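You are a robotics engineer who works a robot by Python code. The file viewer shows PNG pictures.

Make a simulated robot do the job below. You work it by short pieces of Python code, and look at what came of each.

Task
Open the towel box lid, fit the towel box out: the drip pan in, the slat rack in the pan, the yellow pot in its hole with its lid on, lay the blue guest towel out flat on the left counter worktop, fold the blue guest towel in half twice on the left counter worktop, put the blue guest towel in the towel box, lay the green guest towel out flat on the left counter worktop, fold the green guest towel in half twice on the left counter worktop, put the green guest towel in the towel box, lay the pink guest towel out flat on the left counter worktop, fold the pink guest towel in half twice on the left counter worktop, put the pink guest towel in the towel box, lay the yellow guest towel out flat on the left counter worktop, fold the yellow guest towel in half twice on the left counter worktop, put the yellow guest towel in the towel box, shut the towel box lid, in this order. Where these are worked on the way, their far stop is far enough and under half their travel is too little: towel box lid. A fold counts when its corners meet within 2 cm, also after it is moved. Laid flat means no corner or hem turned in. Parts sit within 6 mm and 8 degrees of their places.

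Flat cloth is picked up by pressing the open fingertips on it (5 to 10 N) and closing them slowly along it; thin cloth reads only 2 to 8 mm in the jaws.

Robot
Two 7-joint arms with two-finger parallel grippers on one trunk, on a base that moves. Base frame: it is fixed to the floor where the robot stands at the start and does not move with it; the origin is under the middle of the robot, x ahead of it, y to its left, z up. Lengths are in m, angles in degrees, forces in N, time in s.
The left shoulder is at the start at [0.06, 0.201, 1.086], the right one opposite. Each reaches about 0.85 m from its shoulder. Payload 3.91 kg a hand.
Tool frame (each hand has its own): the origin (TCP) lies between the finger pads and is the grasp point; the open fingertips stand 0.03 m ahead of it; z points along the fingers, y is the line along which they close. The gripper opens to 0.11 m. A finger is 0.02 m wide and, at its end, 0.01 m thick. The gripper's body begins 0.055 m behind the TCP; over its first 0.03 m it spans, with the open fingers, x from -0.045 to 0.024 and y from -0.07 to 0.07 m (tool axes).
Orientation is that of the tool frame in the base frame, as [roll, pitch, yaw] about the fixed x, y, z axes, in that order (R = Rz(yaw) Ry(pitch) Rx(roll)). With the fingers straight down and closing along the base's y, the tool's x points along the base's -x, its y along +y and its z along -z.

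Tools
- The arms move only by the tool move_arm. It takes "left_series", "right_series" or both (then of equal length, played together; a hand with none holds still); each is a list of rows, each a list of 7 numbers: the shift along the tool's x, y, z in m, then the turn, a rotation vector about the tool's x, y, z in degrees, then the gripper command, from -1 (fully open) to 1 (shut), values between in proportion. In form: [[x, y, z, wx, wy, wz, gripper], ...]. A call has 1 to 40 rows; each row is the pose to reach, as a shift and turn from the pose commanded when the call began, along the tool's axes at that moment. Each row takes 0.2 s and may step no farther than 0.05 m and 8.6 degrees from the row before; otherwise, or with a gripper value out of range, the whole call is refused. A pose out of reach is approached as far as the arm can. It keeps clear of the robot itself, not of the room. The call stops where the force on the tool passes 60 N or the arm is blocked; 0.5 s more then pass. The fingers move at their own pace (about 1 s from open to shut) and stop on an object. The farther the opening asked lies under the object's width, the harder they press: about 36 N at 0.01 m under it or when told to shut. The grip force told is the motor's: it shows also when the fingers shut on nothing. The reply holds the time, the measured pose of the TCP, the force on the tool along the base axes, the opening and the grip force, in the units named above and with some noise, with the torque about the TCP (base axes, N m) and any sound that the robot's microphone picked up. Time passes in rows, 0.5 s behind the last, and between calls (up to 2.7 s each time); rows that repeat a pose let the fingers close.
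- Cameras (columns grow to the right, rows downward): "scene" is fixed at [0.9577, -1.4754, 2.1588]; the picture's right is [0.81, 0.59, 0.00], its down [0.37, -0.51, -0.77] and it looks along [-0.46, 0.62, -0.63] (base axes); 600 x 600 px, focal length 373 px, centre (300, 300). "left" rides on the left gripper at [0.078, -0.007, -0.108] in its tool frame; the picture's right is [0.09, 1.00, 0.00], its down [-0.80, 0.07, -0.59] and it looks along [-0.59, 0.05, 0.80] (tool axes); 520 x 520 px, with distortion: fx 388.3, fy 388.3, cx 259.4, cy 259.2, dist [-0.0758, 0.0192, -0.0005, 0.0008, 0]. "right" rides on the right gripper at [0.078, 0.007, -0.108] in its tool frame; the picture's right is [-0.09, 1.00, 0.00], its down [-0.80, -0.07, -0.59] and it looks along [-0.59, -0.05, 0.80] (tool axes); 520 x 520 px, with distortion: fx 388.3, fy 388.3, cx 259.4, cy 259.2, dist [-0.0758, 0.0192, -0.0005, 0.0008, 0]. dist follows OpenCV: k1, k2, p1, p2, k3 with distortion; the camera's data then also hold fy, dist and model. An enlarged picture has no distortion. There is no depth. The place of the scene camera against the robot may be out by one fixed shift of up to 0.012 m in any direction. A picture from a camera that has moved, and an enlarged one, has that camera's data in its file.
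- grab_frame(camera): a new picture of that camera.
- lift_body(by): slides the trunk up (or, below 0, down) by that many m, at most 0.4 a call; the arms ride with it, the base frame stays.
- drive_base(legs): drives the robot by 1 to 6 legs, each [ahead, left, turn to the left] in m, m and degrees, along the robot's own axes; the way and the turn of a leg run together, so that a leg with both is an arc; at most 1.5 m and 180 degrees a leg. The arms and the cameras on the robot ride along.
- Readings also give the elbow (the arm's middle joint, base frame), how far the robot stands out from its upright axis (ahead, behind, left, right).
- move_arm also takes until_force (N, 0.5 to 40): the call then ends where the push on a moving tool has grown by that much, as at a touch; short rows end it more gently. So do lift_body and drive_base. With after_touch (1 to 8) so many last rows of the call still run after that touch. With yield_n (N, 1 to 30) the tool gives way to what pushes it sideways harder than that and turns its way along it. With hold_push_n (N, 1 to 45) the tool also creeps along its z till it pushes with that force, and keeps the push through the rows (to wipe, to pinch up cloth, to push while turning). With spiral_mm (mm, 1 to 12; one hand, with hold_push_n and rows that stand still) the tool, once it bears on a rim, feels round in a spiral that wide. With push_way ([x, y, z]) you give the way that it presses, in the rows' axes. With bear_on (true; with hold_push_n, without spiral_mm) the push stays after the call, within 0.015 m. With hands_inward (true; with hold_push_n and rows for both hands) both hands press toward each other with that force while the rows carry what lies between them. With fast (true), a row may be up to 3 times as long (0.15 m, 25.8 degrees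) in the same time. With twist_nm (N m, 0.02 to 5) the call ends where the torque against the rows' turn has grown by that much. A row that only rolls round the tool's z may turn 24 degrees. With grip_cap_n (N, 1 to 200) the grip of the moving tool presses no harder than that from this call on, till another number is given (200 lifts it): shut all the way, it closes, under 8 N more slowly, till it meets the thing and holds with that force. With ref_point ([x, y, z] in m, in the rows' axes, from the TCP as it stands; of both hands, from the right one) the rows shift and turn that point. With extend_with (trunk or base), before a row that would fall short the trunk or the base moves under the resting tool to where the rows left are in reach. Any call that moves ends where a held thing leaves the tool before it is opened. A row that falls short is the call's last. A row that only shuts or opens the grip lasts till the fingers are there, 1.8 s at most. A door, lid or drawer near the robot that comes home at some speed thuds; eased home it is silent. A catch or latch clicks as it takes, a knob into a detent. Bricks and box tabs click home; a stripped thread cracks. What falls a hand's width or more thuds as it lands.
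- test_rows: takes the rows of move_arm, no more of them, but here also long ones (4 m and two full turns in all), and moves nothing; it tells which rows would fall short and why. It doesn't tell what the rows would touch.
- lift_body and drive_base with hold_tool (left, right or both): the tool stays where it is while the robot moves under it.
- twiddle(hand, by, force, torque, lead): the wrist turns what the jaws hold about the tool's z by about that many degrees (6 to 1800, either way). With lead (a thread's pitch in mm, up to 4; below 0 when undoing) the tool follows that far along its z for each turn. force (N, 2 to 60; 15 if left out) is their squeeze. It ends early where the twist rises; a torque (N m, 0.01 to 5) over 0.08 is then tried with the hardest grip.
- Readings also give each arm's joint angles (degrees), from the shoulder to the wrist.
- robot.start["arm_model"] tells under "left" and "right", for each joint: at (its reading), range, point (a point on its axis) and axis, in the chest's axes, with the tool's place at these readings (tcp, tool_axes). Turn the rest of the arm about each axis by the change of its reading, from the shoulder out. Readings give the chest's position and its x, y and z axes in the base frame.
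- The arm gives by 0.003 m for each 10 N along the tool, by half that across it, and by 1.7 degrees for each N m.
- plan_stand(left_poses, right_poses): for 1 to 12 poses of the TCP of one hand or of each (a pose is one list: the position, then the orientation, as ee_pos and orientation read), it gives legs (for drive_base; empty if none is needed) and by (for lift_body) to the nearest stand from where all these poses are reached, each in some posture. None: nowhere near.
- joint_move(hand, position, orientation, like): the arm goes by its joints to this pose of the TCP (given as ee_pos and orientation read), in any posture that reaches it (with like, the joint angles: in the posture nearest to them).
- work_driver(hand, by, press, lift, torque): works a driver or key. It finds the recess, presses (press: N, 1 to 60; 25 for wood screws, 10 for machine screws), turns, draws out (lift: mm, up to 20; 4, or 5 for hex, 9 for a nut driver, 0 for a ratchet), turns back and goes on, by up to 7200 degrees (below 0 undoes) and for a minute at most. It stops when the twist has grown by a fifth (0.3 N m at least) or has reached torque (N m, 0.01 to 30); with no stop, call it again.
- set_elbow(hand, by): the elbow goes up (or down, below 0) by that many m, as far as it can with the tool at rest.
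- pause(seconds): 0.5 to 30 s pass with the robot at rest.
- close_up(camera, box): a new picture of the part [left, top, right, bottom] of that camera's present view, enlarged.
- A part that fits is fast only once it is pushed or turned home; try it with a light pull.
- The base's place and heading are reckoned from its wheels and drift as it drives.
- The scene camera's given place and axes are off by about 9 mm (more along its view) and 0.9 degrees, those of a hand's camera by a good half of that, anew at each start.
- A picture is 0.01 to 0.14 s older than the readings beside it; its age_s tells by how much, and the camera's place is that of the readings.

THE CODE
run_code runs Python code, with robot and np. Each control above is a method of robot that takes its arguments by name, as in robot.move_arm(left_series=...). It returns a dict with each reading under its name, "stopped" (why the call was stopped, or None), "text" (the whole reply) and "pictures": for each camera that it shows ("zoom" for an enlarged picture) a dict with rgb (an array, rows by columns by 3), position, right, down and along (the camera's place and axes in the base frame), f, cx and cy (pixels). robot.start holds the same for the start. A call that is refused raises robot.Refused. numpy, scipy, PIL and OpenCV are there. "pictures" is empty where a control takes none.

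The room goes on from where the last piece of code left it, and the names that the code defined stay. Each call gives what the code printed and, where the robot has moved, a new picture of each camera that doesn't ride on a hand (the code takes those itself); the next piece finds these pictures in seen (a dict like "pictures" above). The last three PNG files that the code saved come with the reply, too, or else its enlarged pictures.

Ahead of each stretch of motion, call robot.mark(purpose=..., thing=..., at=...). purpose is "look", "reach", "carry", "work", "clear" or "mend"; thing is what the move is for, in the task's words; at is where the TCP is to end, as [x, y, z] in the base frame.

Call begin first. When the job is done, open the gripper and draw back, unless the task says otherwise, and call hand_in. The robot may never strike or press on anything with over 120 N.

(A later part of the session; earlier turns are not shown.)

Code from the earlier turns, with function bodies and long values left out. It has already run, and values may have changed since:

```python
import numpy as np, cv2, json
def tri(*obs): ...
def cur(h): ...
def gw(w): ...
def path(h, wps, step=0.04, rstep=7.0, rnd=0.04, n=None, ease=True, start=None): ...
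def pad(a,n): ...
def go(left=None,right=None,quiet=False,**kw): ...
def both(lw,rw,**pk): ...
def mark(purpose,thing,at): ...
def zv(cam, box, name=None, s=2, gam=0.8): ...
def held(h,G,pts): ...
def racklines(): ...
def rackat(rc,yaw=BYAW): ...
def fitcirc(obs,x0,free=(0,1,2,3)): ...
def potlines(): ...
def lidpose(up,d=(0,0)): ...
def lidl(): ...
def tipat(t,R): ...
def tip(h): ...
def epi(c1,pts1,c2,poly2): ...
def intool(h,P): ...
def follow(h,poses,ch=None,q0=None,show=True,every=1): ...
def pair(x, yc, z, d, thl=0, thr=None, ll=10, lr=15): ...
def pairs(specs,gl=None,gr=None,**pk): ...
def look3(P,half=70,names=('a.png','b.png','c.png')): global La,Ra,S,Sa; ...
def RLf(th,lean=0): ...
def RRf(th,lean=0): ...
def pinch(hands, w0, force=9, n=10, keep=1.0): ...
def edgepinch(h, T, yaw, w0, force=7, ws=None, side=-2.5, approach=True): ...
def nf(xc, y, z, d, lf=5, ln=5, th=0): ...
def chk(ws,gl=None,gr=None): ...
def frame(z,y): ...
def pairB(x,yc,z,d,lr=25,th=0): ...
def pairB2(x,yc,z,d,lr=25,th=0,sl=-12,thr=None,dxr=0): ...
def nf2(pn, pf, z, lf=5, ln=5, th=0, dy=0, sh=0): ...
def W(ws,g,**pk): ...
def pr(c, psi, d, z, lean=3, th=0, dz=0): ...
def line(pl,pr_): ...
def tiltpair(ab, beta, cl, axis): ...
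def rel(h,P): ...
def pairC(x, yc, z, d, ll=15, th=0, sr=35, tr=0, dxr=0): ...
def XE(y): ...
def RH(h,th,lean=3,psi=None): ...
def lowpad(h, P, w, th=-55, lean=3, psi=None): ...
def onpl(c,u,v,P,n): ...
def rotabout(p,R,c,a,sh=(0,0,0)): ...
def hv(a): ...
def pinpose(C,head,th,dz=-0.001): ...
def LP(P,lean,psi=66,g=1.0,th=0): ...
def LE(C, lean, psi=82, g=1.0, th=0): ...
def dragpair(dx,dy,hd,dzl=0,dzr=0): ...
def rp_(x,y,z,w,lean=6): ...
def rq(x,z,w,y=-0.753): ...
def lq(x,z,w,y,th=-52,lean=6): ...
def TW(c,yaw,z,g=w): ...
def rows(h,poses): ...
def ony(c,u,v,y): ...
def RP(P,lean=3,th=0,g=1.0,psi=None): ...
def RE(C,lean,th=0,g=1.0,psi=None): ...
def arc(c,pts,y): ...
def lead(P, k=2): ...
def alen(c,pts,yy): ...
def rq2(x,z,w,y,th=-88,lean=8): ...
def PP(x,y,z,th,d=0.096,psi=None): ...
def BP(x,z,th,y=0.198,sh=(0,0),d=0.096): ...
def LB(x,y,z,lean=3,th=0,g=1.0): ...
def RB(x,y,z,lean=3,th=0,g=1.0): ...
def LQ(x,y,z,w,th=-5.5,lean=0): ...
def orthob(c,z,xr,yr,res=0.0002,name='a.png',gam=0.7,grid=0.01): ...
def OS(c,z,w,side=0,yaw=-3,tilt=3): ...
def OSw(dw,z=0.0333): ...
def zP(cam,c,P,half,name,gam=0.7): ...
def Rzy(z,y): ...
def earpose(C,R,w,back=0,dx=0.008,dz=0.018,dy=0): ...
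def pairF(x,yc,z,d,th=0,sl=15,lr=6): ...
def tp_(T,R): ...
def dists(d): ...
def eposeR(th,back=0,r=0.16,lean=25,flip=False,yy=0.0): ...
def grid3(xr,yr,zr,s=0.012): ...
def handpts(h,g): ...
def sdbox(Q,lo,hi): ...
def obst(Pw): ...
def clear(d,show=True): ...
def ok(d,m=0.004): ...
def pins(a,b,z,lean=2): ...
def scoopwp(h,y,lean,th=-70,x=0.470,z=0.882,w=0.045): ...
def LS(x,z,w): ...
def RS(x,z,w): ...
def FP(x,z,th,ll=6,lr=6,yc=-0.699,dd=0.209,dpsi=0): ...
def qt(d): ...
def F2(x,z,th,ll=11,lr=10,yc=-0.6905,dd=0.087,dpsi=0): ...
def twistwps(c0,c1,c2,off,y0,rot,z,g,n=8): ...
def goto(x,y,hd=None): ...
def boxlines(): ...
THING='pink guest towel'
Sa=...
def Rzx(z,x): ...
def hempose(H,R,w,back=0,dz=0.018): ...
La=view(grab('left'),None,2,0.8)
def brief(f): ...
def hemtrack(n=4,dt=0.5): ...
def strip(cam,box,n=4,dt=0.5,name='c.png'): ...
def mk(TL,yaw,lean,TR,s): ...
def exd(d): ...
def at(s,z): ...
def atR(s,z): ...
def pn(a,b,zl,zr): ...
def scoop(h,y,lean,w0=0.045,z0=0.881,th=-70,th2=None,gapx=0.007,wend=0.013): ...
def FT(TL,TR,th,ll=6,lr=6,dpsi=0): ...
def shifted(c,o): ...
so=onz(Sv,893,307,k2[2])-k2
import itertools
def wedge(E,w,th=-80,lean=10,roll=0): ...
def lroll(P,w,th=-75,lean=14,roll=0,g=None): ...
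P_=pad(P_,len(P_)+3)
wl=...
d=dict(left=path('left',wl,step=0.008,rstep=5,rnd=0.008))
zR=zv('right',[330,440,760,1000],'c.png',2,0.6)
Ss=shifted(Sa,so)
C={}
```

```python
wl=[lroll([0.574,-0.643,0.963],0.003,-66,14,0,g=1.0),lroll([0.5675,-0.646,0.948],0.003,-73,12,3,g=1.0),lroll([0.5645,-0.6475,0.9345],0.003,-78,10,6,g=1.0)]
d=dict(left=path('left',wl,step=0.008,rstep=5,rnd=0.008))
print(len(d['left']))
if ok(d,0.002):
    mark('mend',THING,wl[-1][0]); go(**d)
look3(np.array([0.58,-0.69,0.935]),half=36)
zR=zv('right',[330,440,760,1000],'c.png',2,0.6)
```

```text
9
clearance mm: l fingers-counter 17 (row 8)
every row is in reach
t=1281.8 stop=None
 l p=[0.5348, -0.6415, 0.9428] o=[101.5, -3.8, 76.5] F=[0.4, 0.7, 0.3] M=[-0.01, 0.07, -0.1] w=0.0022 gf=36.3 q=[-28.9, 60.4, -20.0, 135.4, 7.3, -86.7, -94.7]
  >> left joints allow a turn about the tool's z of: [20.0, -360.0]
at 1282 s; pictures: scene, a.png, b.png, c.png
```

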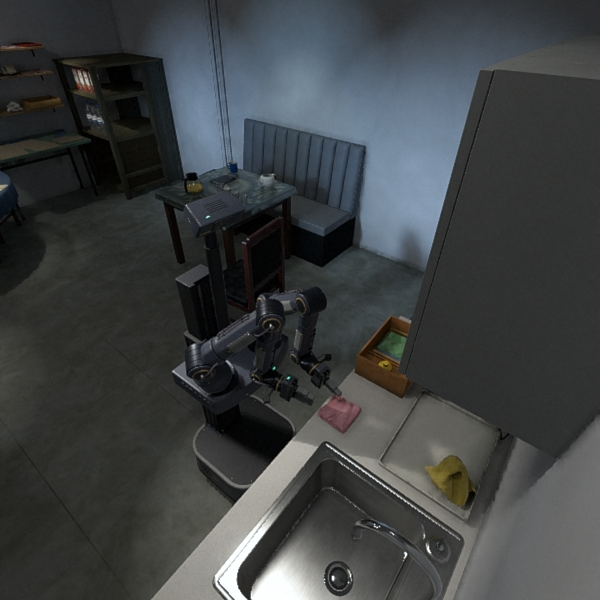

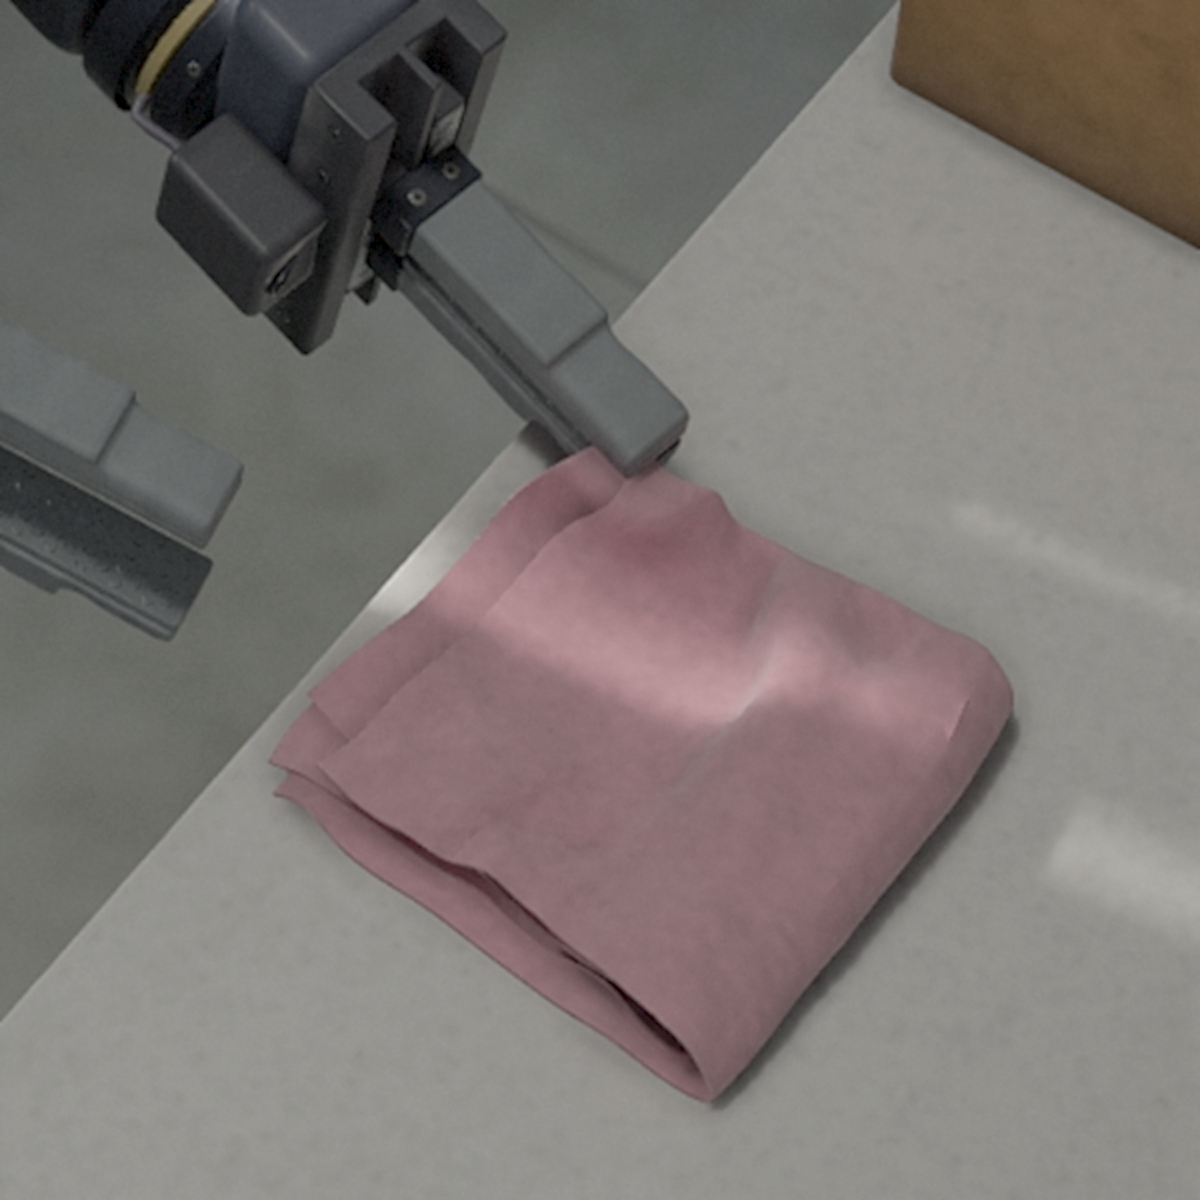

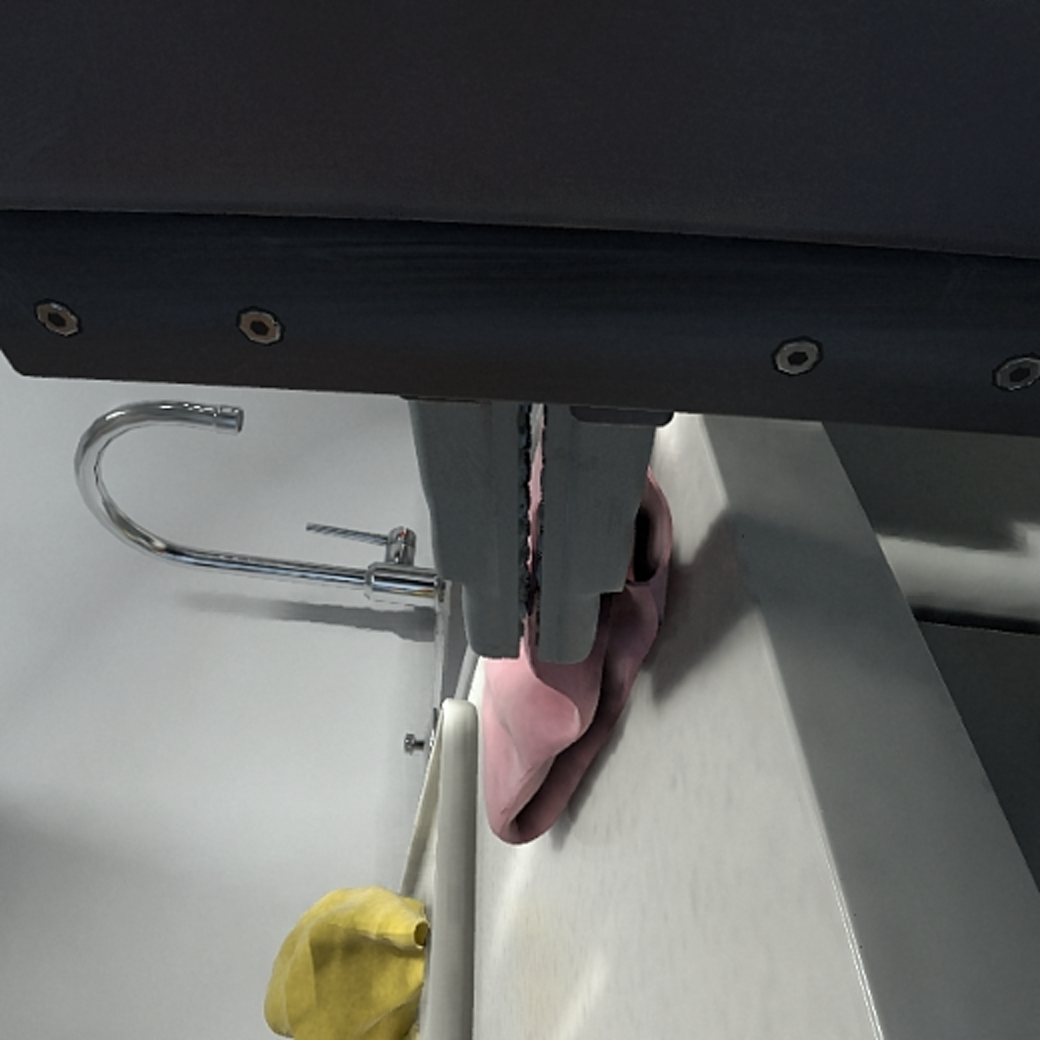

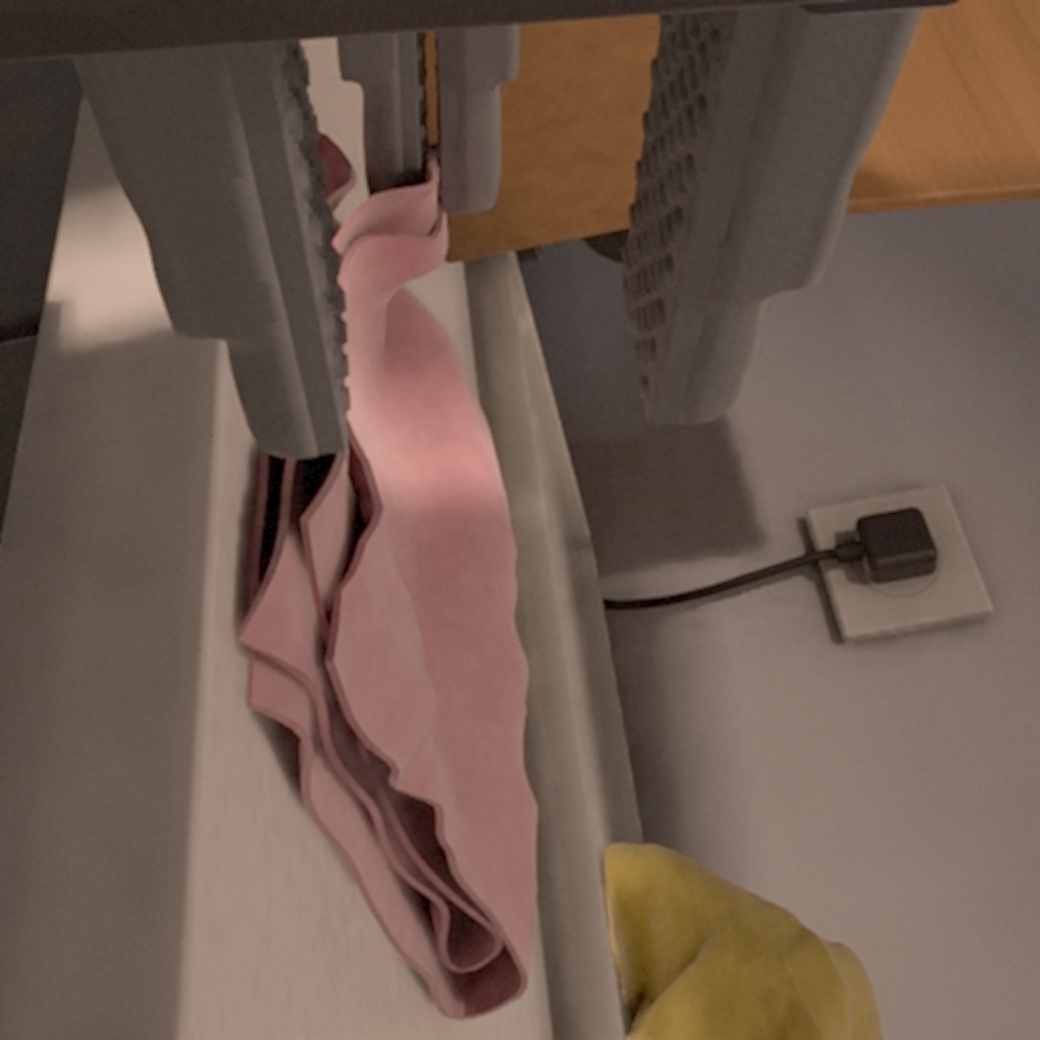

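```python
def corners(zR,Sv,pts):
    Ss=shifted(Sv,so); C={}
    for k,r_,s_ in pts:
        a=tri((zR,*r_),(Ss,*s_)); C[k]=a[0]; print(k,a)
    for a,b in itertools.combinations(C,2): print(a,b,np.round(1000*(C[a]-C[b]),1),round(1000*np.linalg.norm(C[a]-C[b]),1))
    return C
C=corners(zR,Sa,(('bot',(250,706),(274,795)),('2nd',(240,638),(270,763)),('3rd',(302,519),(308,695)),('top',(327,660),(319,766))))
Ss=shifted(Sa,so)
print('K hinge',tri((zR,500,1012),(Ss,710,1102)))
```

```text
bot (array([ 0.5302, -0.7609,  0.9095]), [0.0036, 0.0036])
2nd (array([ 0.5247, -0.7547,  0.9099]), [0.0037, 0.0037])
3rd (array([ 0.5244, -0.7398,  0.9182]), [0.0033, 0.0033])
top (array([ 0.5369, -0.7534,  0.9177]), [0.0035, 0.0035])
bot 2nd [ 5.5 -6.2 -0.3] 8.3
bot 3rd [  5.8 -21.1  -8.6] 23.5
bot top [-6.7 -7.5 -8.2] 13.0
2nd 3rd [  0.3 -14.9  -8.3] 17.0
2nd top [-12.2  -1.3  -7.9] 14.5
3rd top [-12.5  13.6   0.5] 18.5
K hinge (array([ 0.6522, -0.7702,  0.9174]), [0.0053, 0.0053])
at 1282 s; pictures: none, as the robot has not moved
```

```python
wl=[lroll([0.5645,-0.651,0.9285],0.003,-79,9,6,g=1.0),lroll([0.5645,-0.652,0.9275],0.016,-79,9,6)]
P_=path('left',wl,step=0.004,rstep=5,rnd=0.002)
P_=pad(P_,len(P_)+2)
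d=dict(left=P_)
print(len(d['left']))
if ok(d,0.002):
    mark('mend',THING,wl[-1][0]); go(**d)
look3(np.array([0.58,-0.69,0.935]),half=36)
zR=zv('right',[330,440,760,1000],'c.png',2,0.6)
```

```text
7
clearance mm: l fingers-counter 8 (row 4)
every row is in reach
t=1283.3 stop=None
 l p=[0.5357, -0.647, 0.9414] o=[100.8, -4.3, 77.7] F=[0.3, 0.7, 0.3] M=[-0.01, 0.04, -0.1] w=0.0158 gf=0.0 q=[-29.1, 61.2, -17.9, 134.6, 10.5, -87.6, -96.2]
  >> left joints allow a turn about the tool's z of: [20.0, -360.0]
at 1283 s; pictures: scene, a.png, b.png, c.png
```

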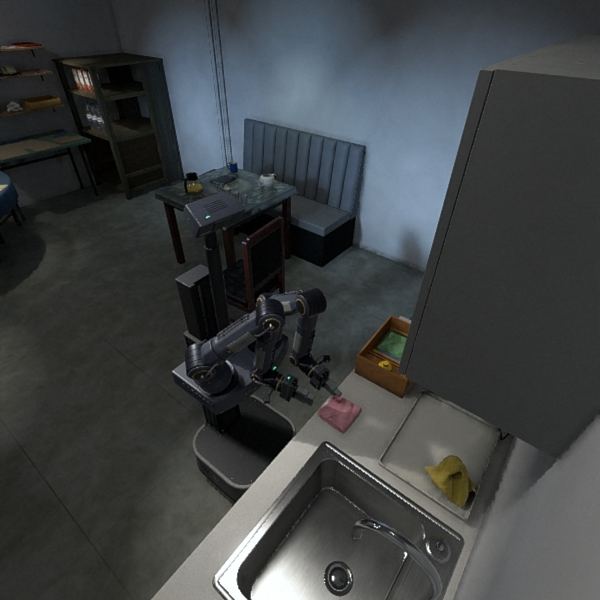

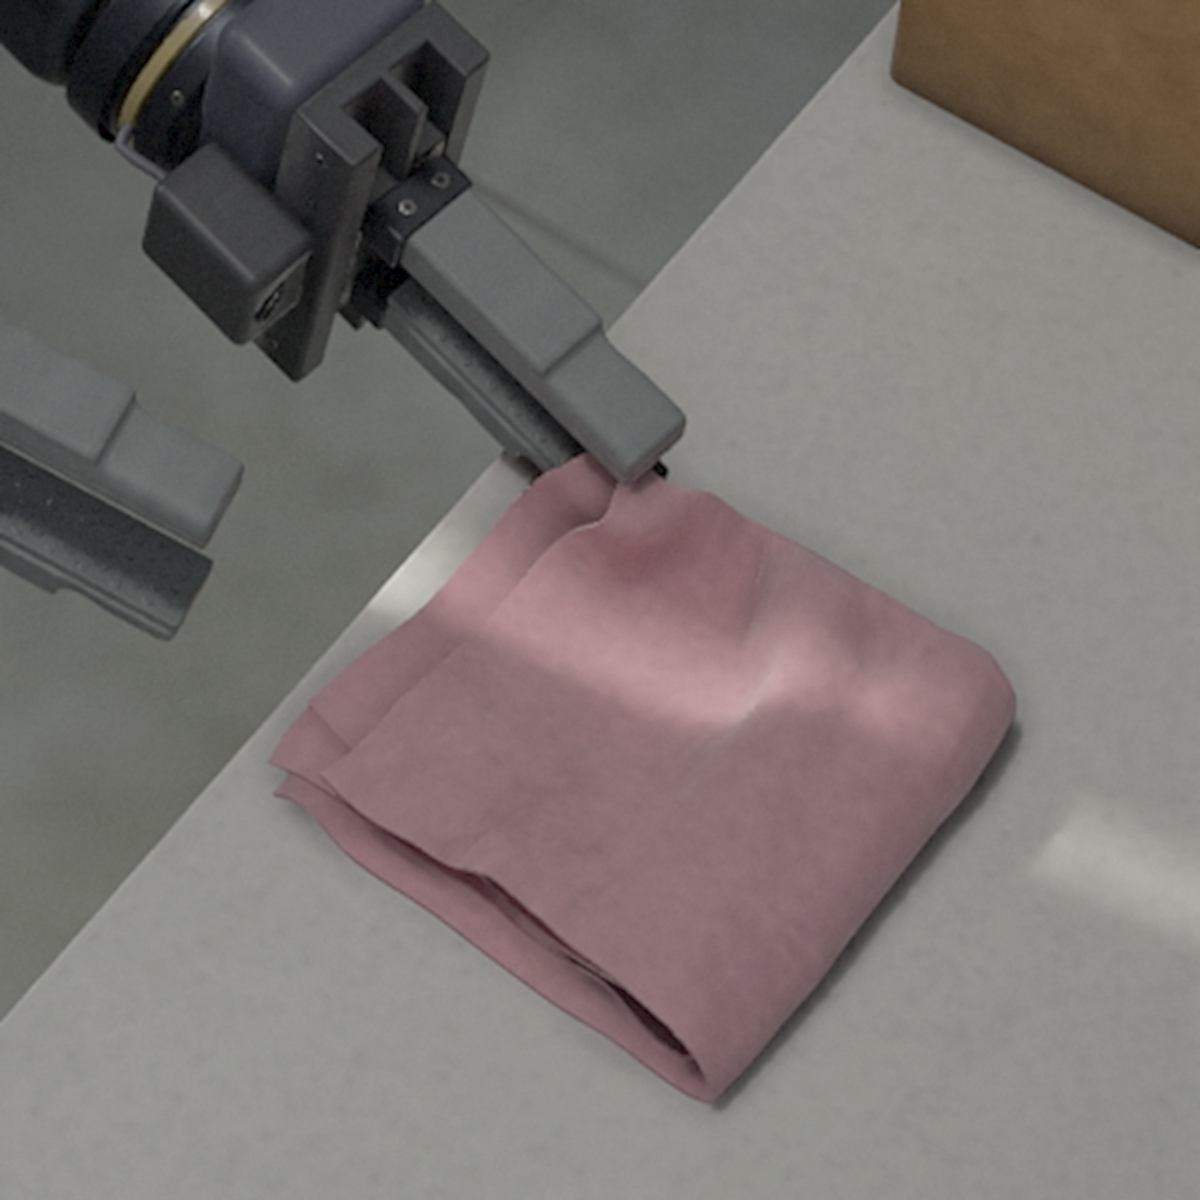

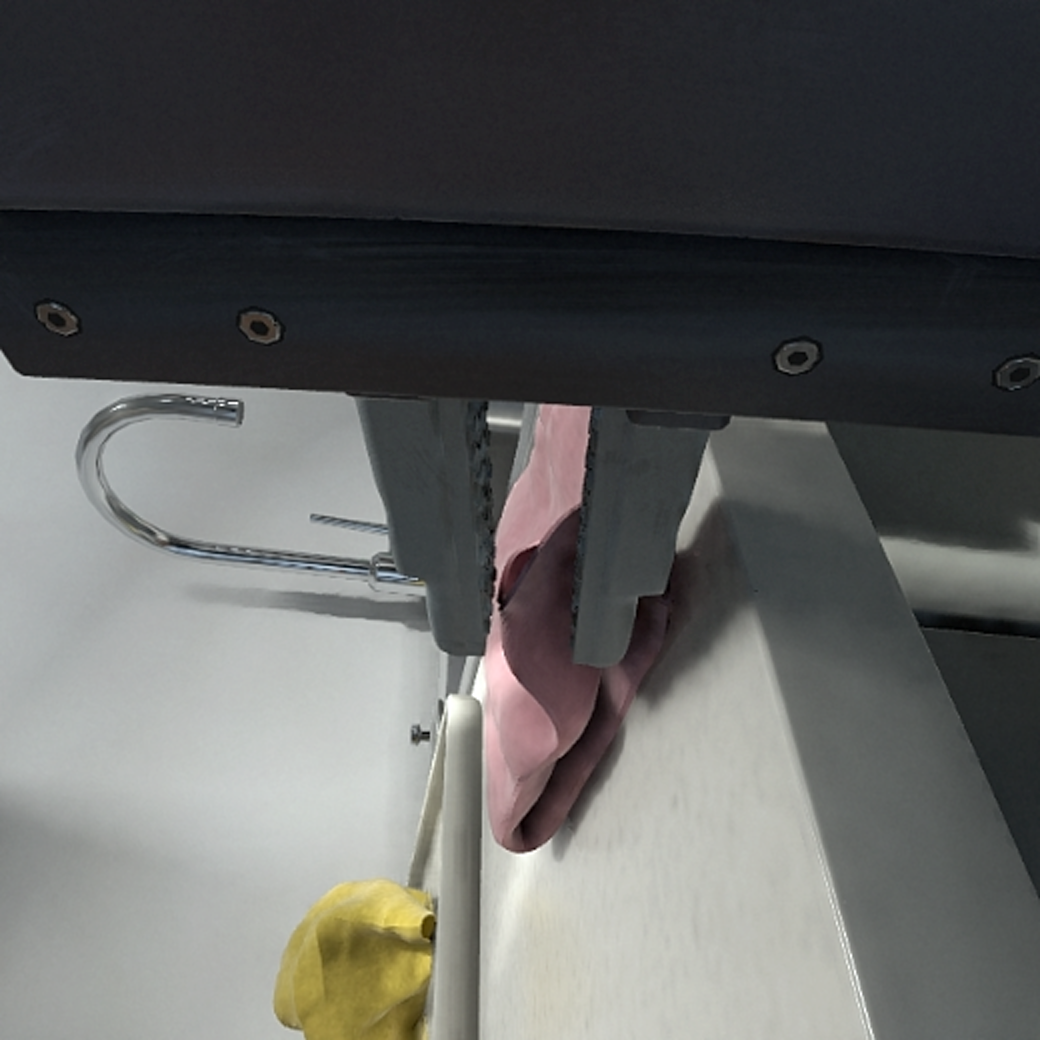

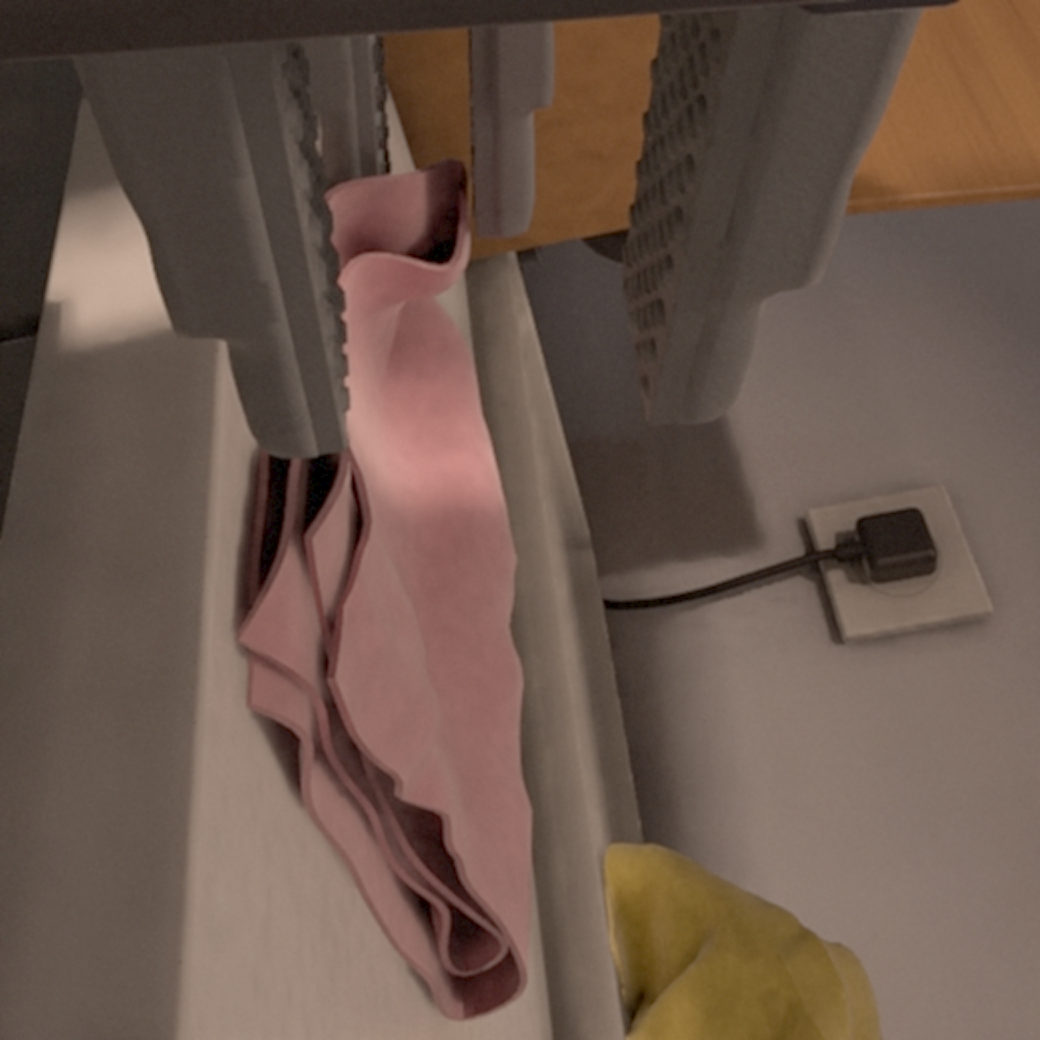

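```python
wr=[wedge([0.520,-0.737,0.936],0.012,-66,12,-2),wedge([0.5385,-0.735,0.930],0.003,-58,12,-3)]
wr[-1]=(wr[-1][0],wr[-1][1],gw(0.003))
wl=[lroll([0.5645,-0.652,0.9225],0.024,-75,11,2)]
d=both(wl,wr,step=0.012,rstep=5)
print({k:len(v) for k,v in d.items()})
if ok(d,0.001):
    mark('mend',THING,wr[-1][0]); go(**d)
    wl=[lroll([0.5645,-0.652,0.9165],0.024,-75,11,2)]
    go(left=path('left',wl,step=0.001,ease=False),until_force=3)
look3(np.array([0.56,-0.70,0.925]),half=30)
zR=zv('right',[330,540,760,1000],'c.png',2,0.6)
```

```text
{'left': 6, 'right': 6}
clearance mm: l fingers-counter 5 (row 5), r fingers-counter 14 (row 5), lr hand-hand 23 (row 5)
every row is in reach
t=1285.4 stop=None
 l p=[0.5377, -0.6459, 0.9426] o=[104.6, 0.6, 76.8] F=[0.2, 1.0, 0.6] M=[-0.02, 0.07, -0.13] w=0.0230 gf=0.1 q=[-27.5, 57.0, -17.8, 135.2, 6.7, -80.9, -93.2]
 r p=[0.5108, -0.731, 0.9486] o=[-121.4, 3.7, -80.3] F=[0.7, 0.5, -0.8] M=[-0.03, 0.01, -0.07] w=0.0022 gf=0.0 q=[-45.5, 48.9, -14.1, 130.3, 29.0, -49.1, -99.1]
  >> left joints allow a turn about the tool's z of: [70.0, -360.0] | right joints allow a turn about the tool's z of: [360.0, -160.0]
t=1286.9 stop=stopped in row 5 (left hand): the force on the tool changed by as much as was asked; the commanded pose now lies on the row's line, as far along as the tool got
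 l p=[0.5379, -0.6465, 0.9411] o=[104.5, 0.6, 76.8] F=[0.1, 1.1, 1.6] M=[-0.02, 0.01, -0.09] w=0.0227 gf=0.0 q=[-27.5, 57.4, -17.7, 135.0, 6.8, -81.1, -93.2]
  >> left joints allow a turn about the tool's z of: [70.0, -360.0] | stopped in row 5 (left hand): the force on the tool changed by as much as was asked; the commanded pose now lies on the row's line, as far along as the tool got
at 1287 s; pictures: scene, a.png, b.png, c.png
```

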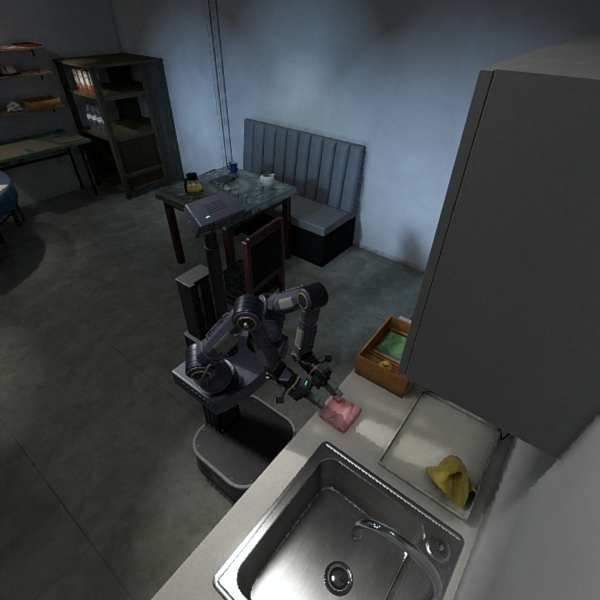

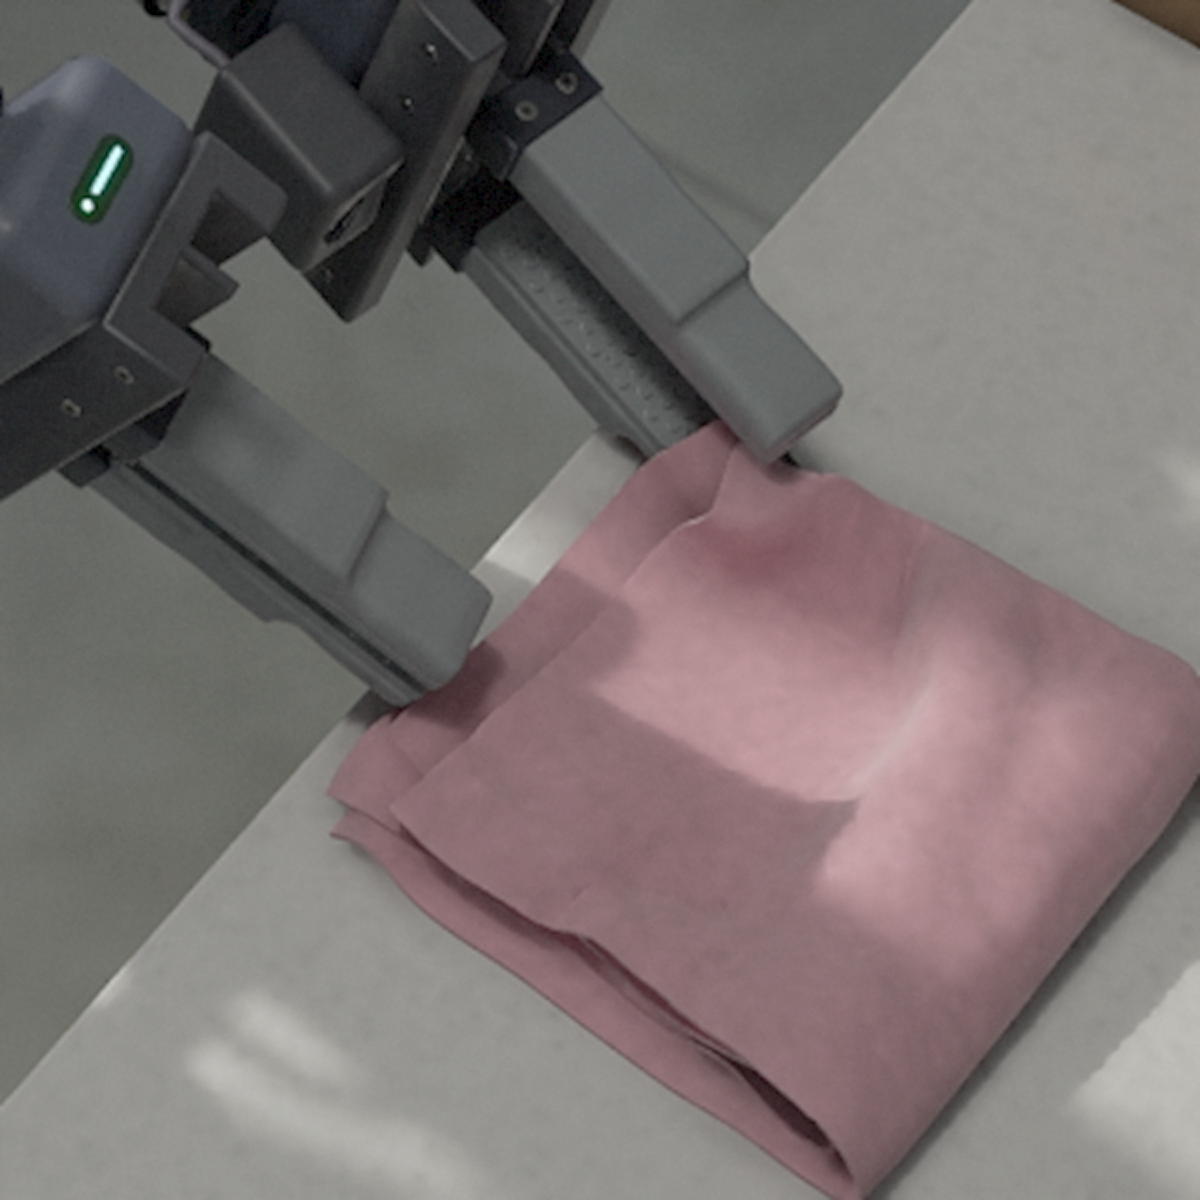

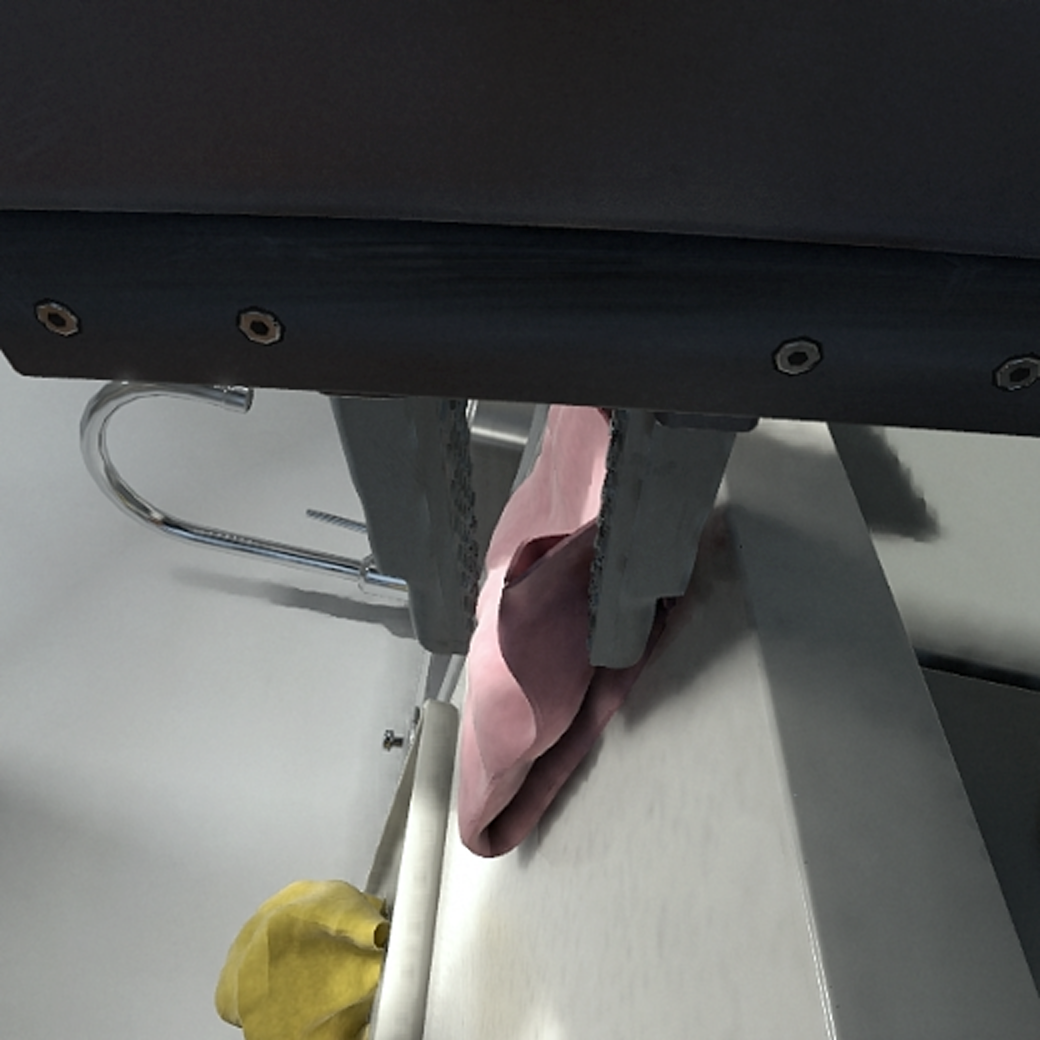

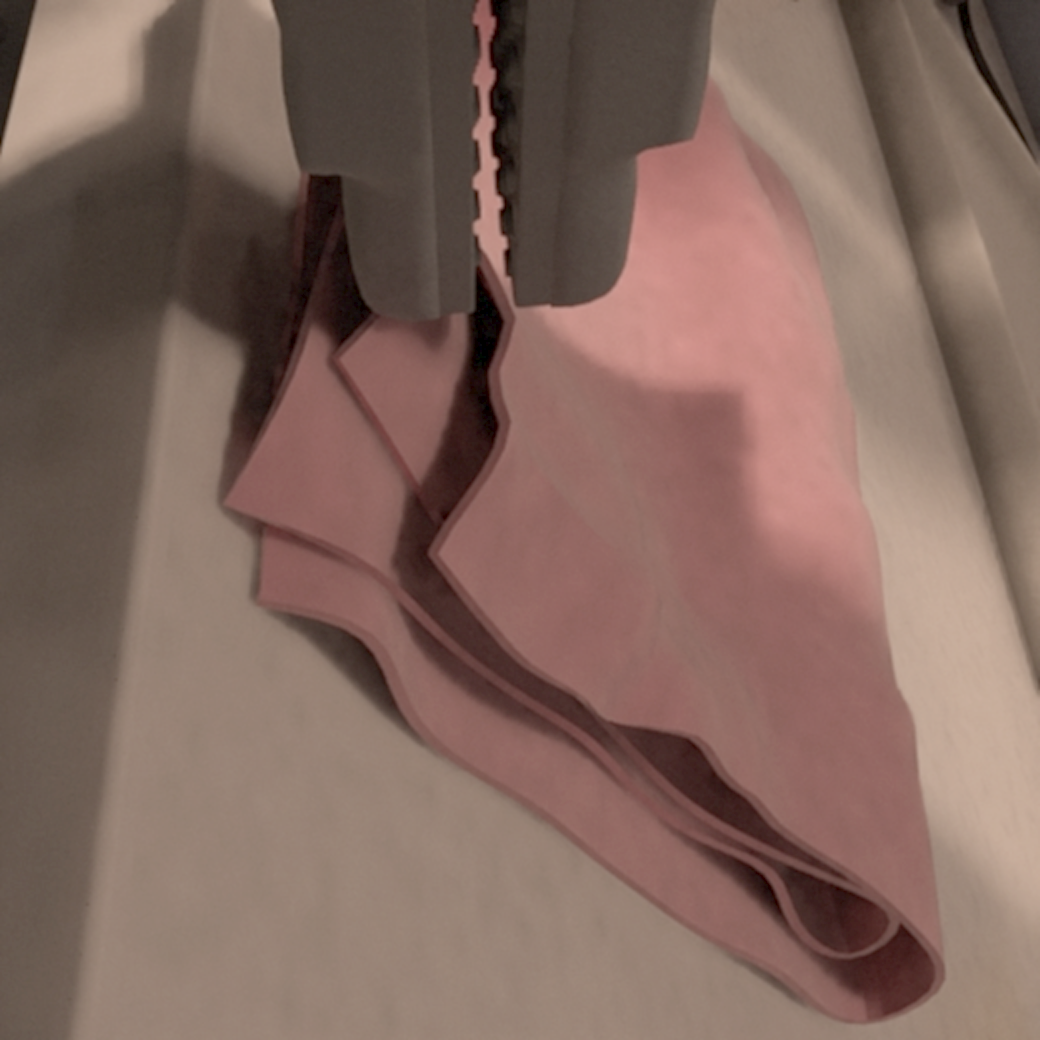

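```python
pl,Rl=cur('left')[:2]
wl=[(pl-np.array([0,0,0.0012]),Rl,gw(0.024))]
wr=[wedge([0.5395,-0.7345,0.9228],0.003,-58,12,-3)]
d=both(wl,wr,step=0.004)
mark('mend',THING,wr[-1][0]); go(**d)
wr=[wedge([0.5395,-0.7345,0.9185],0.003,-58,12,-3)]
go(right=path('right',wr,step=0.0005,ease=False),until_force=1.2)
print(cur('right')[0],wr[0][0])
look3(np.array([0.56,-0.70,0.925]),half=30)
zR=zv('right',[330,540,760,1000],'c.png',2,0.6)
```

```text
t=1287.9 stop=None
 l p=[0.5381, -0.6459, 0.9405] o=[104.3, 0.6, 76.8] F=[-0.8, 1.1, 5.8] M=[-0.06, -0.04, -0.09] w=0.0223 gf=0.0 q=[-27.3, 57.7, -17.8, 134.9, 6.6, -81.5, -93.0]
 r p=[0.5112, -0.7307, 0.9409] o=[-121.4, 3.7, -80.3] F=[1.1, 0.8, -0.9] M=[-0.05, 0.01, -0.1] w=0.0000 gf=28.3 q=[-44.8, 50.6, -13.8, 129.9, 28.2, -50.2, -98.2]
  >> left joints allow a turn about the tool's z of: [70.0, -360.0] | right joints allow a turn about the tool's z of: [360.0, -160.0]
t=1289.9 stop=None
 r p=[0.5116, -0.7309, 0.938] o=[-121.4, 3.7, -80.3] F=[1.1, 0.4, -0.8] M=[-0.01, 0.02, -0.05] w=0.0000 gf=27.8 q=[-44.5, 51.2, -13.8, 129.8, 27.8, -50.6, -97.8]
  >> right joints allow a turn about the tool's z of: [360.0, -160.0]
[ 0.5135 -0.7299  0.936 ] [ 0.5135 -0.7299  0.936 ]
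at 1290 s; pictures: scene, a.png, b.png, c.png
```

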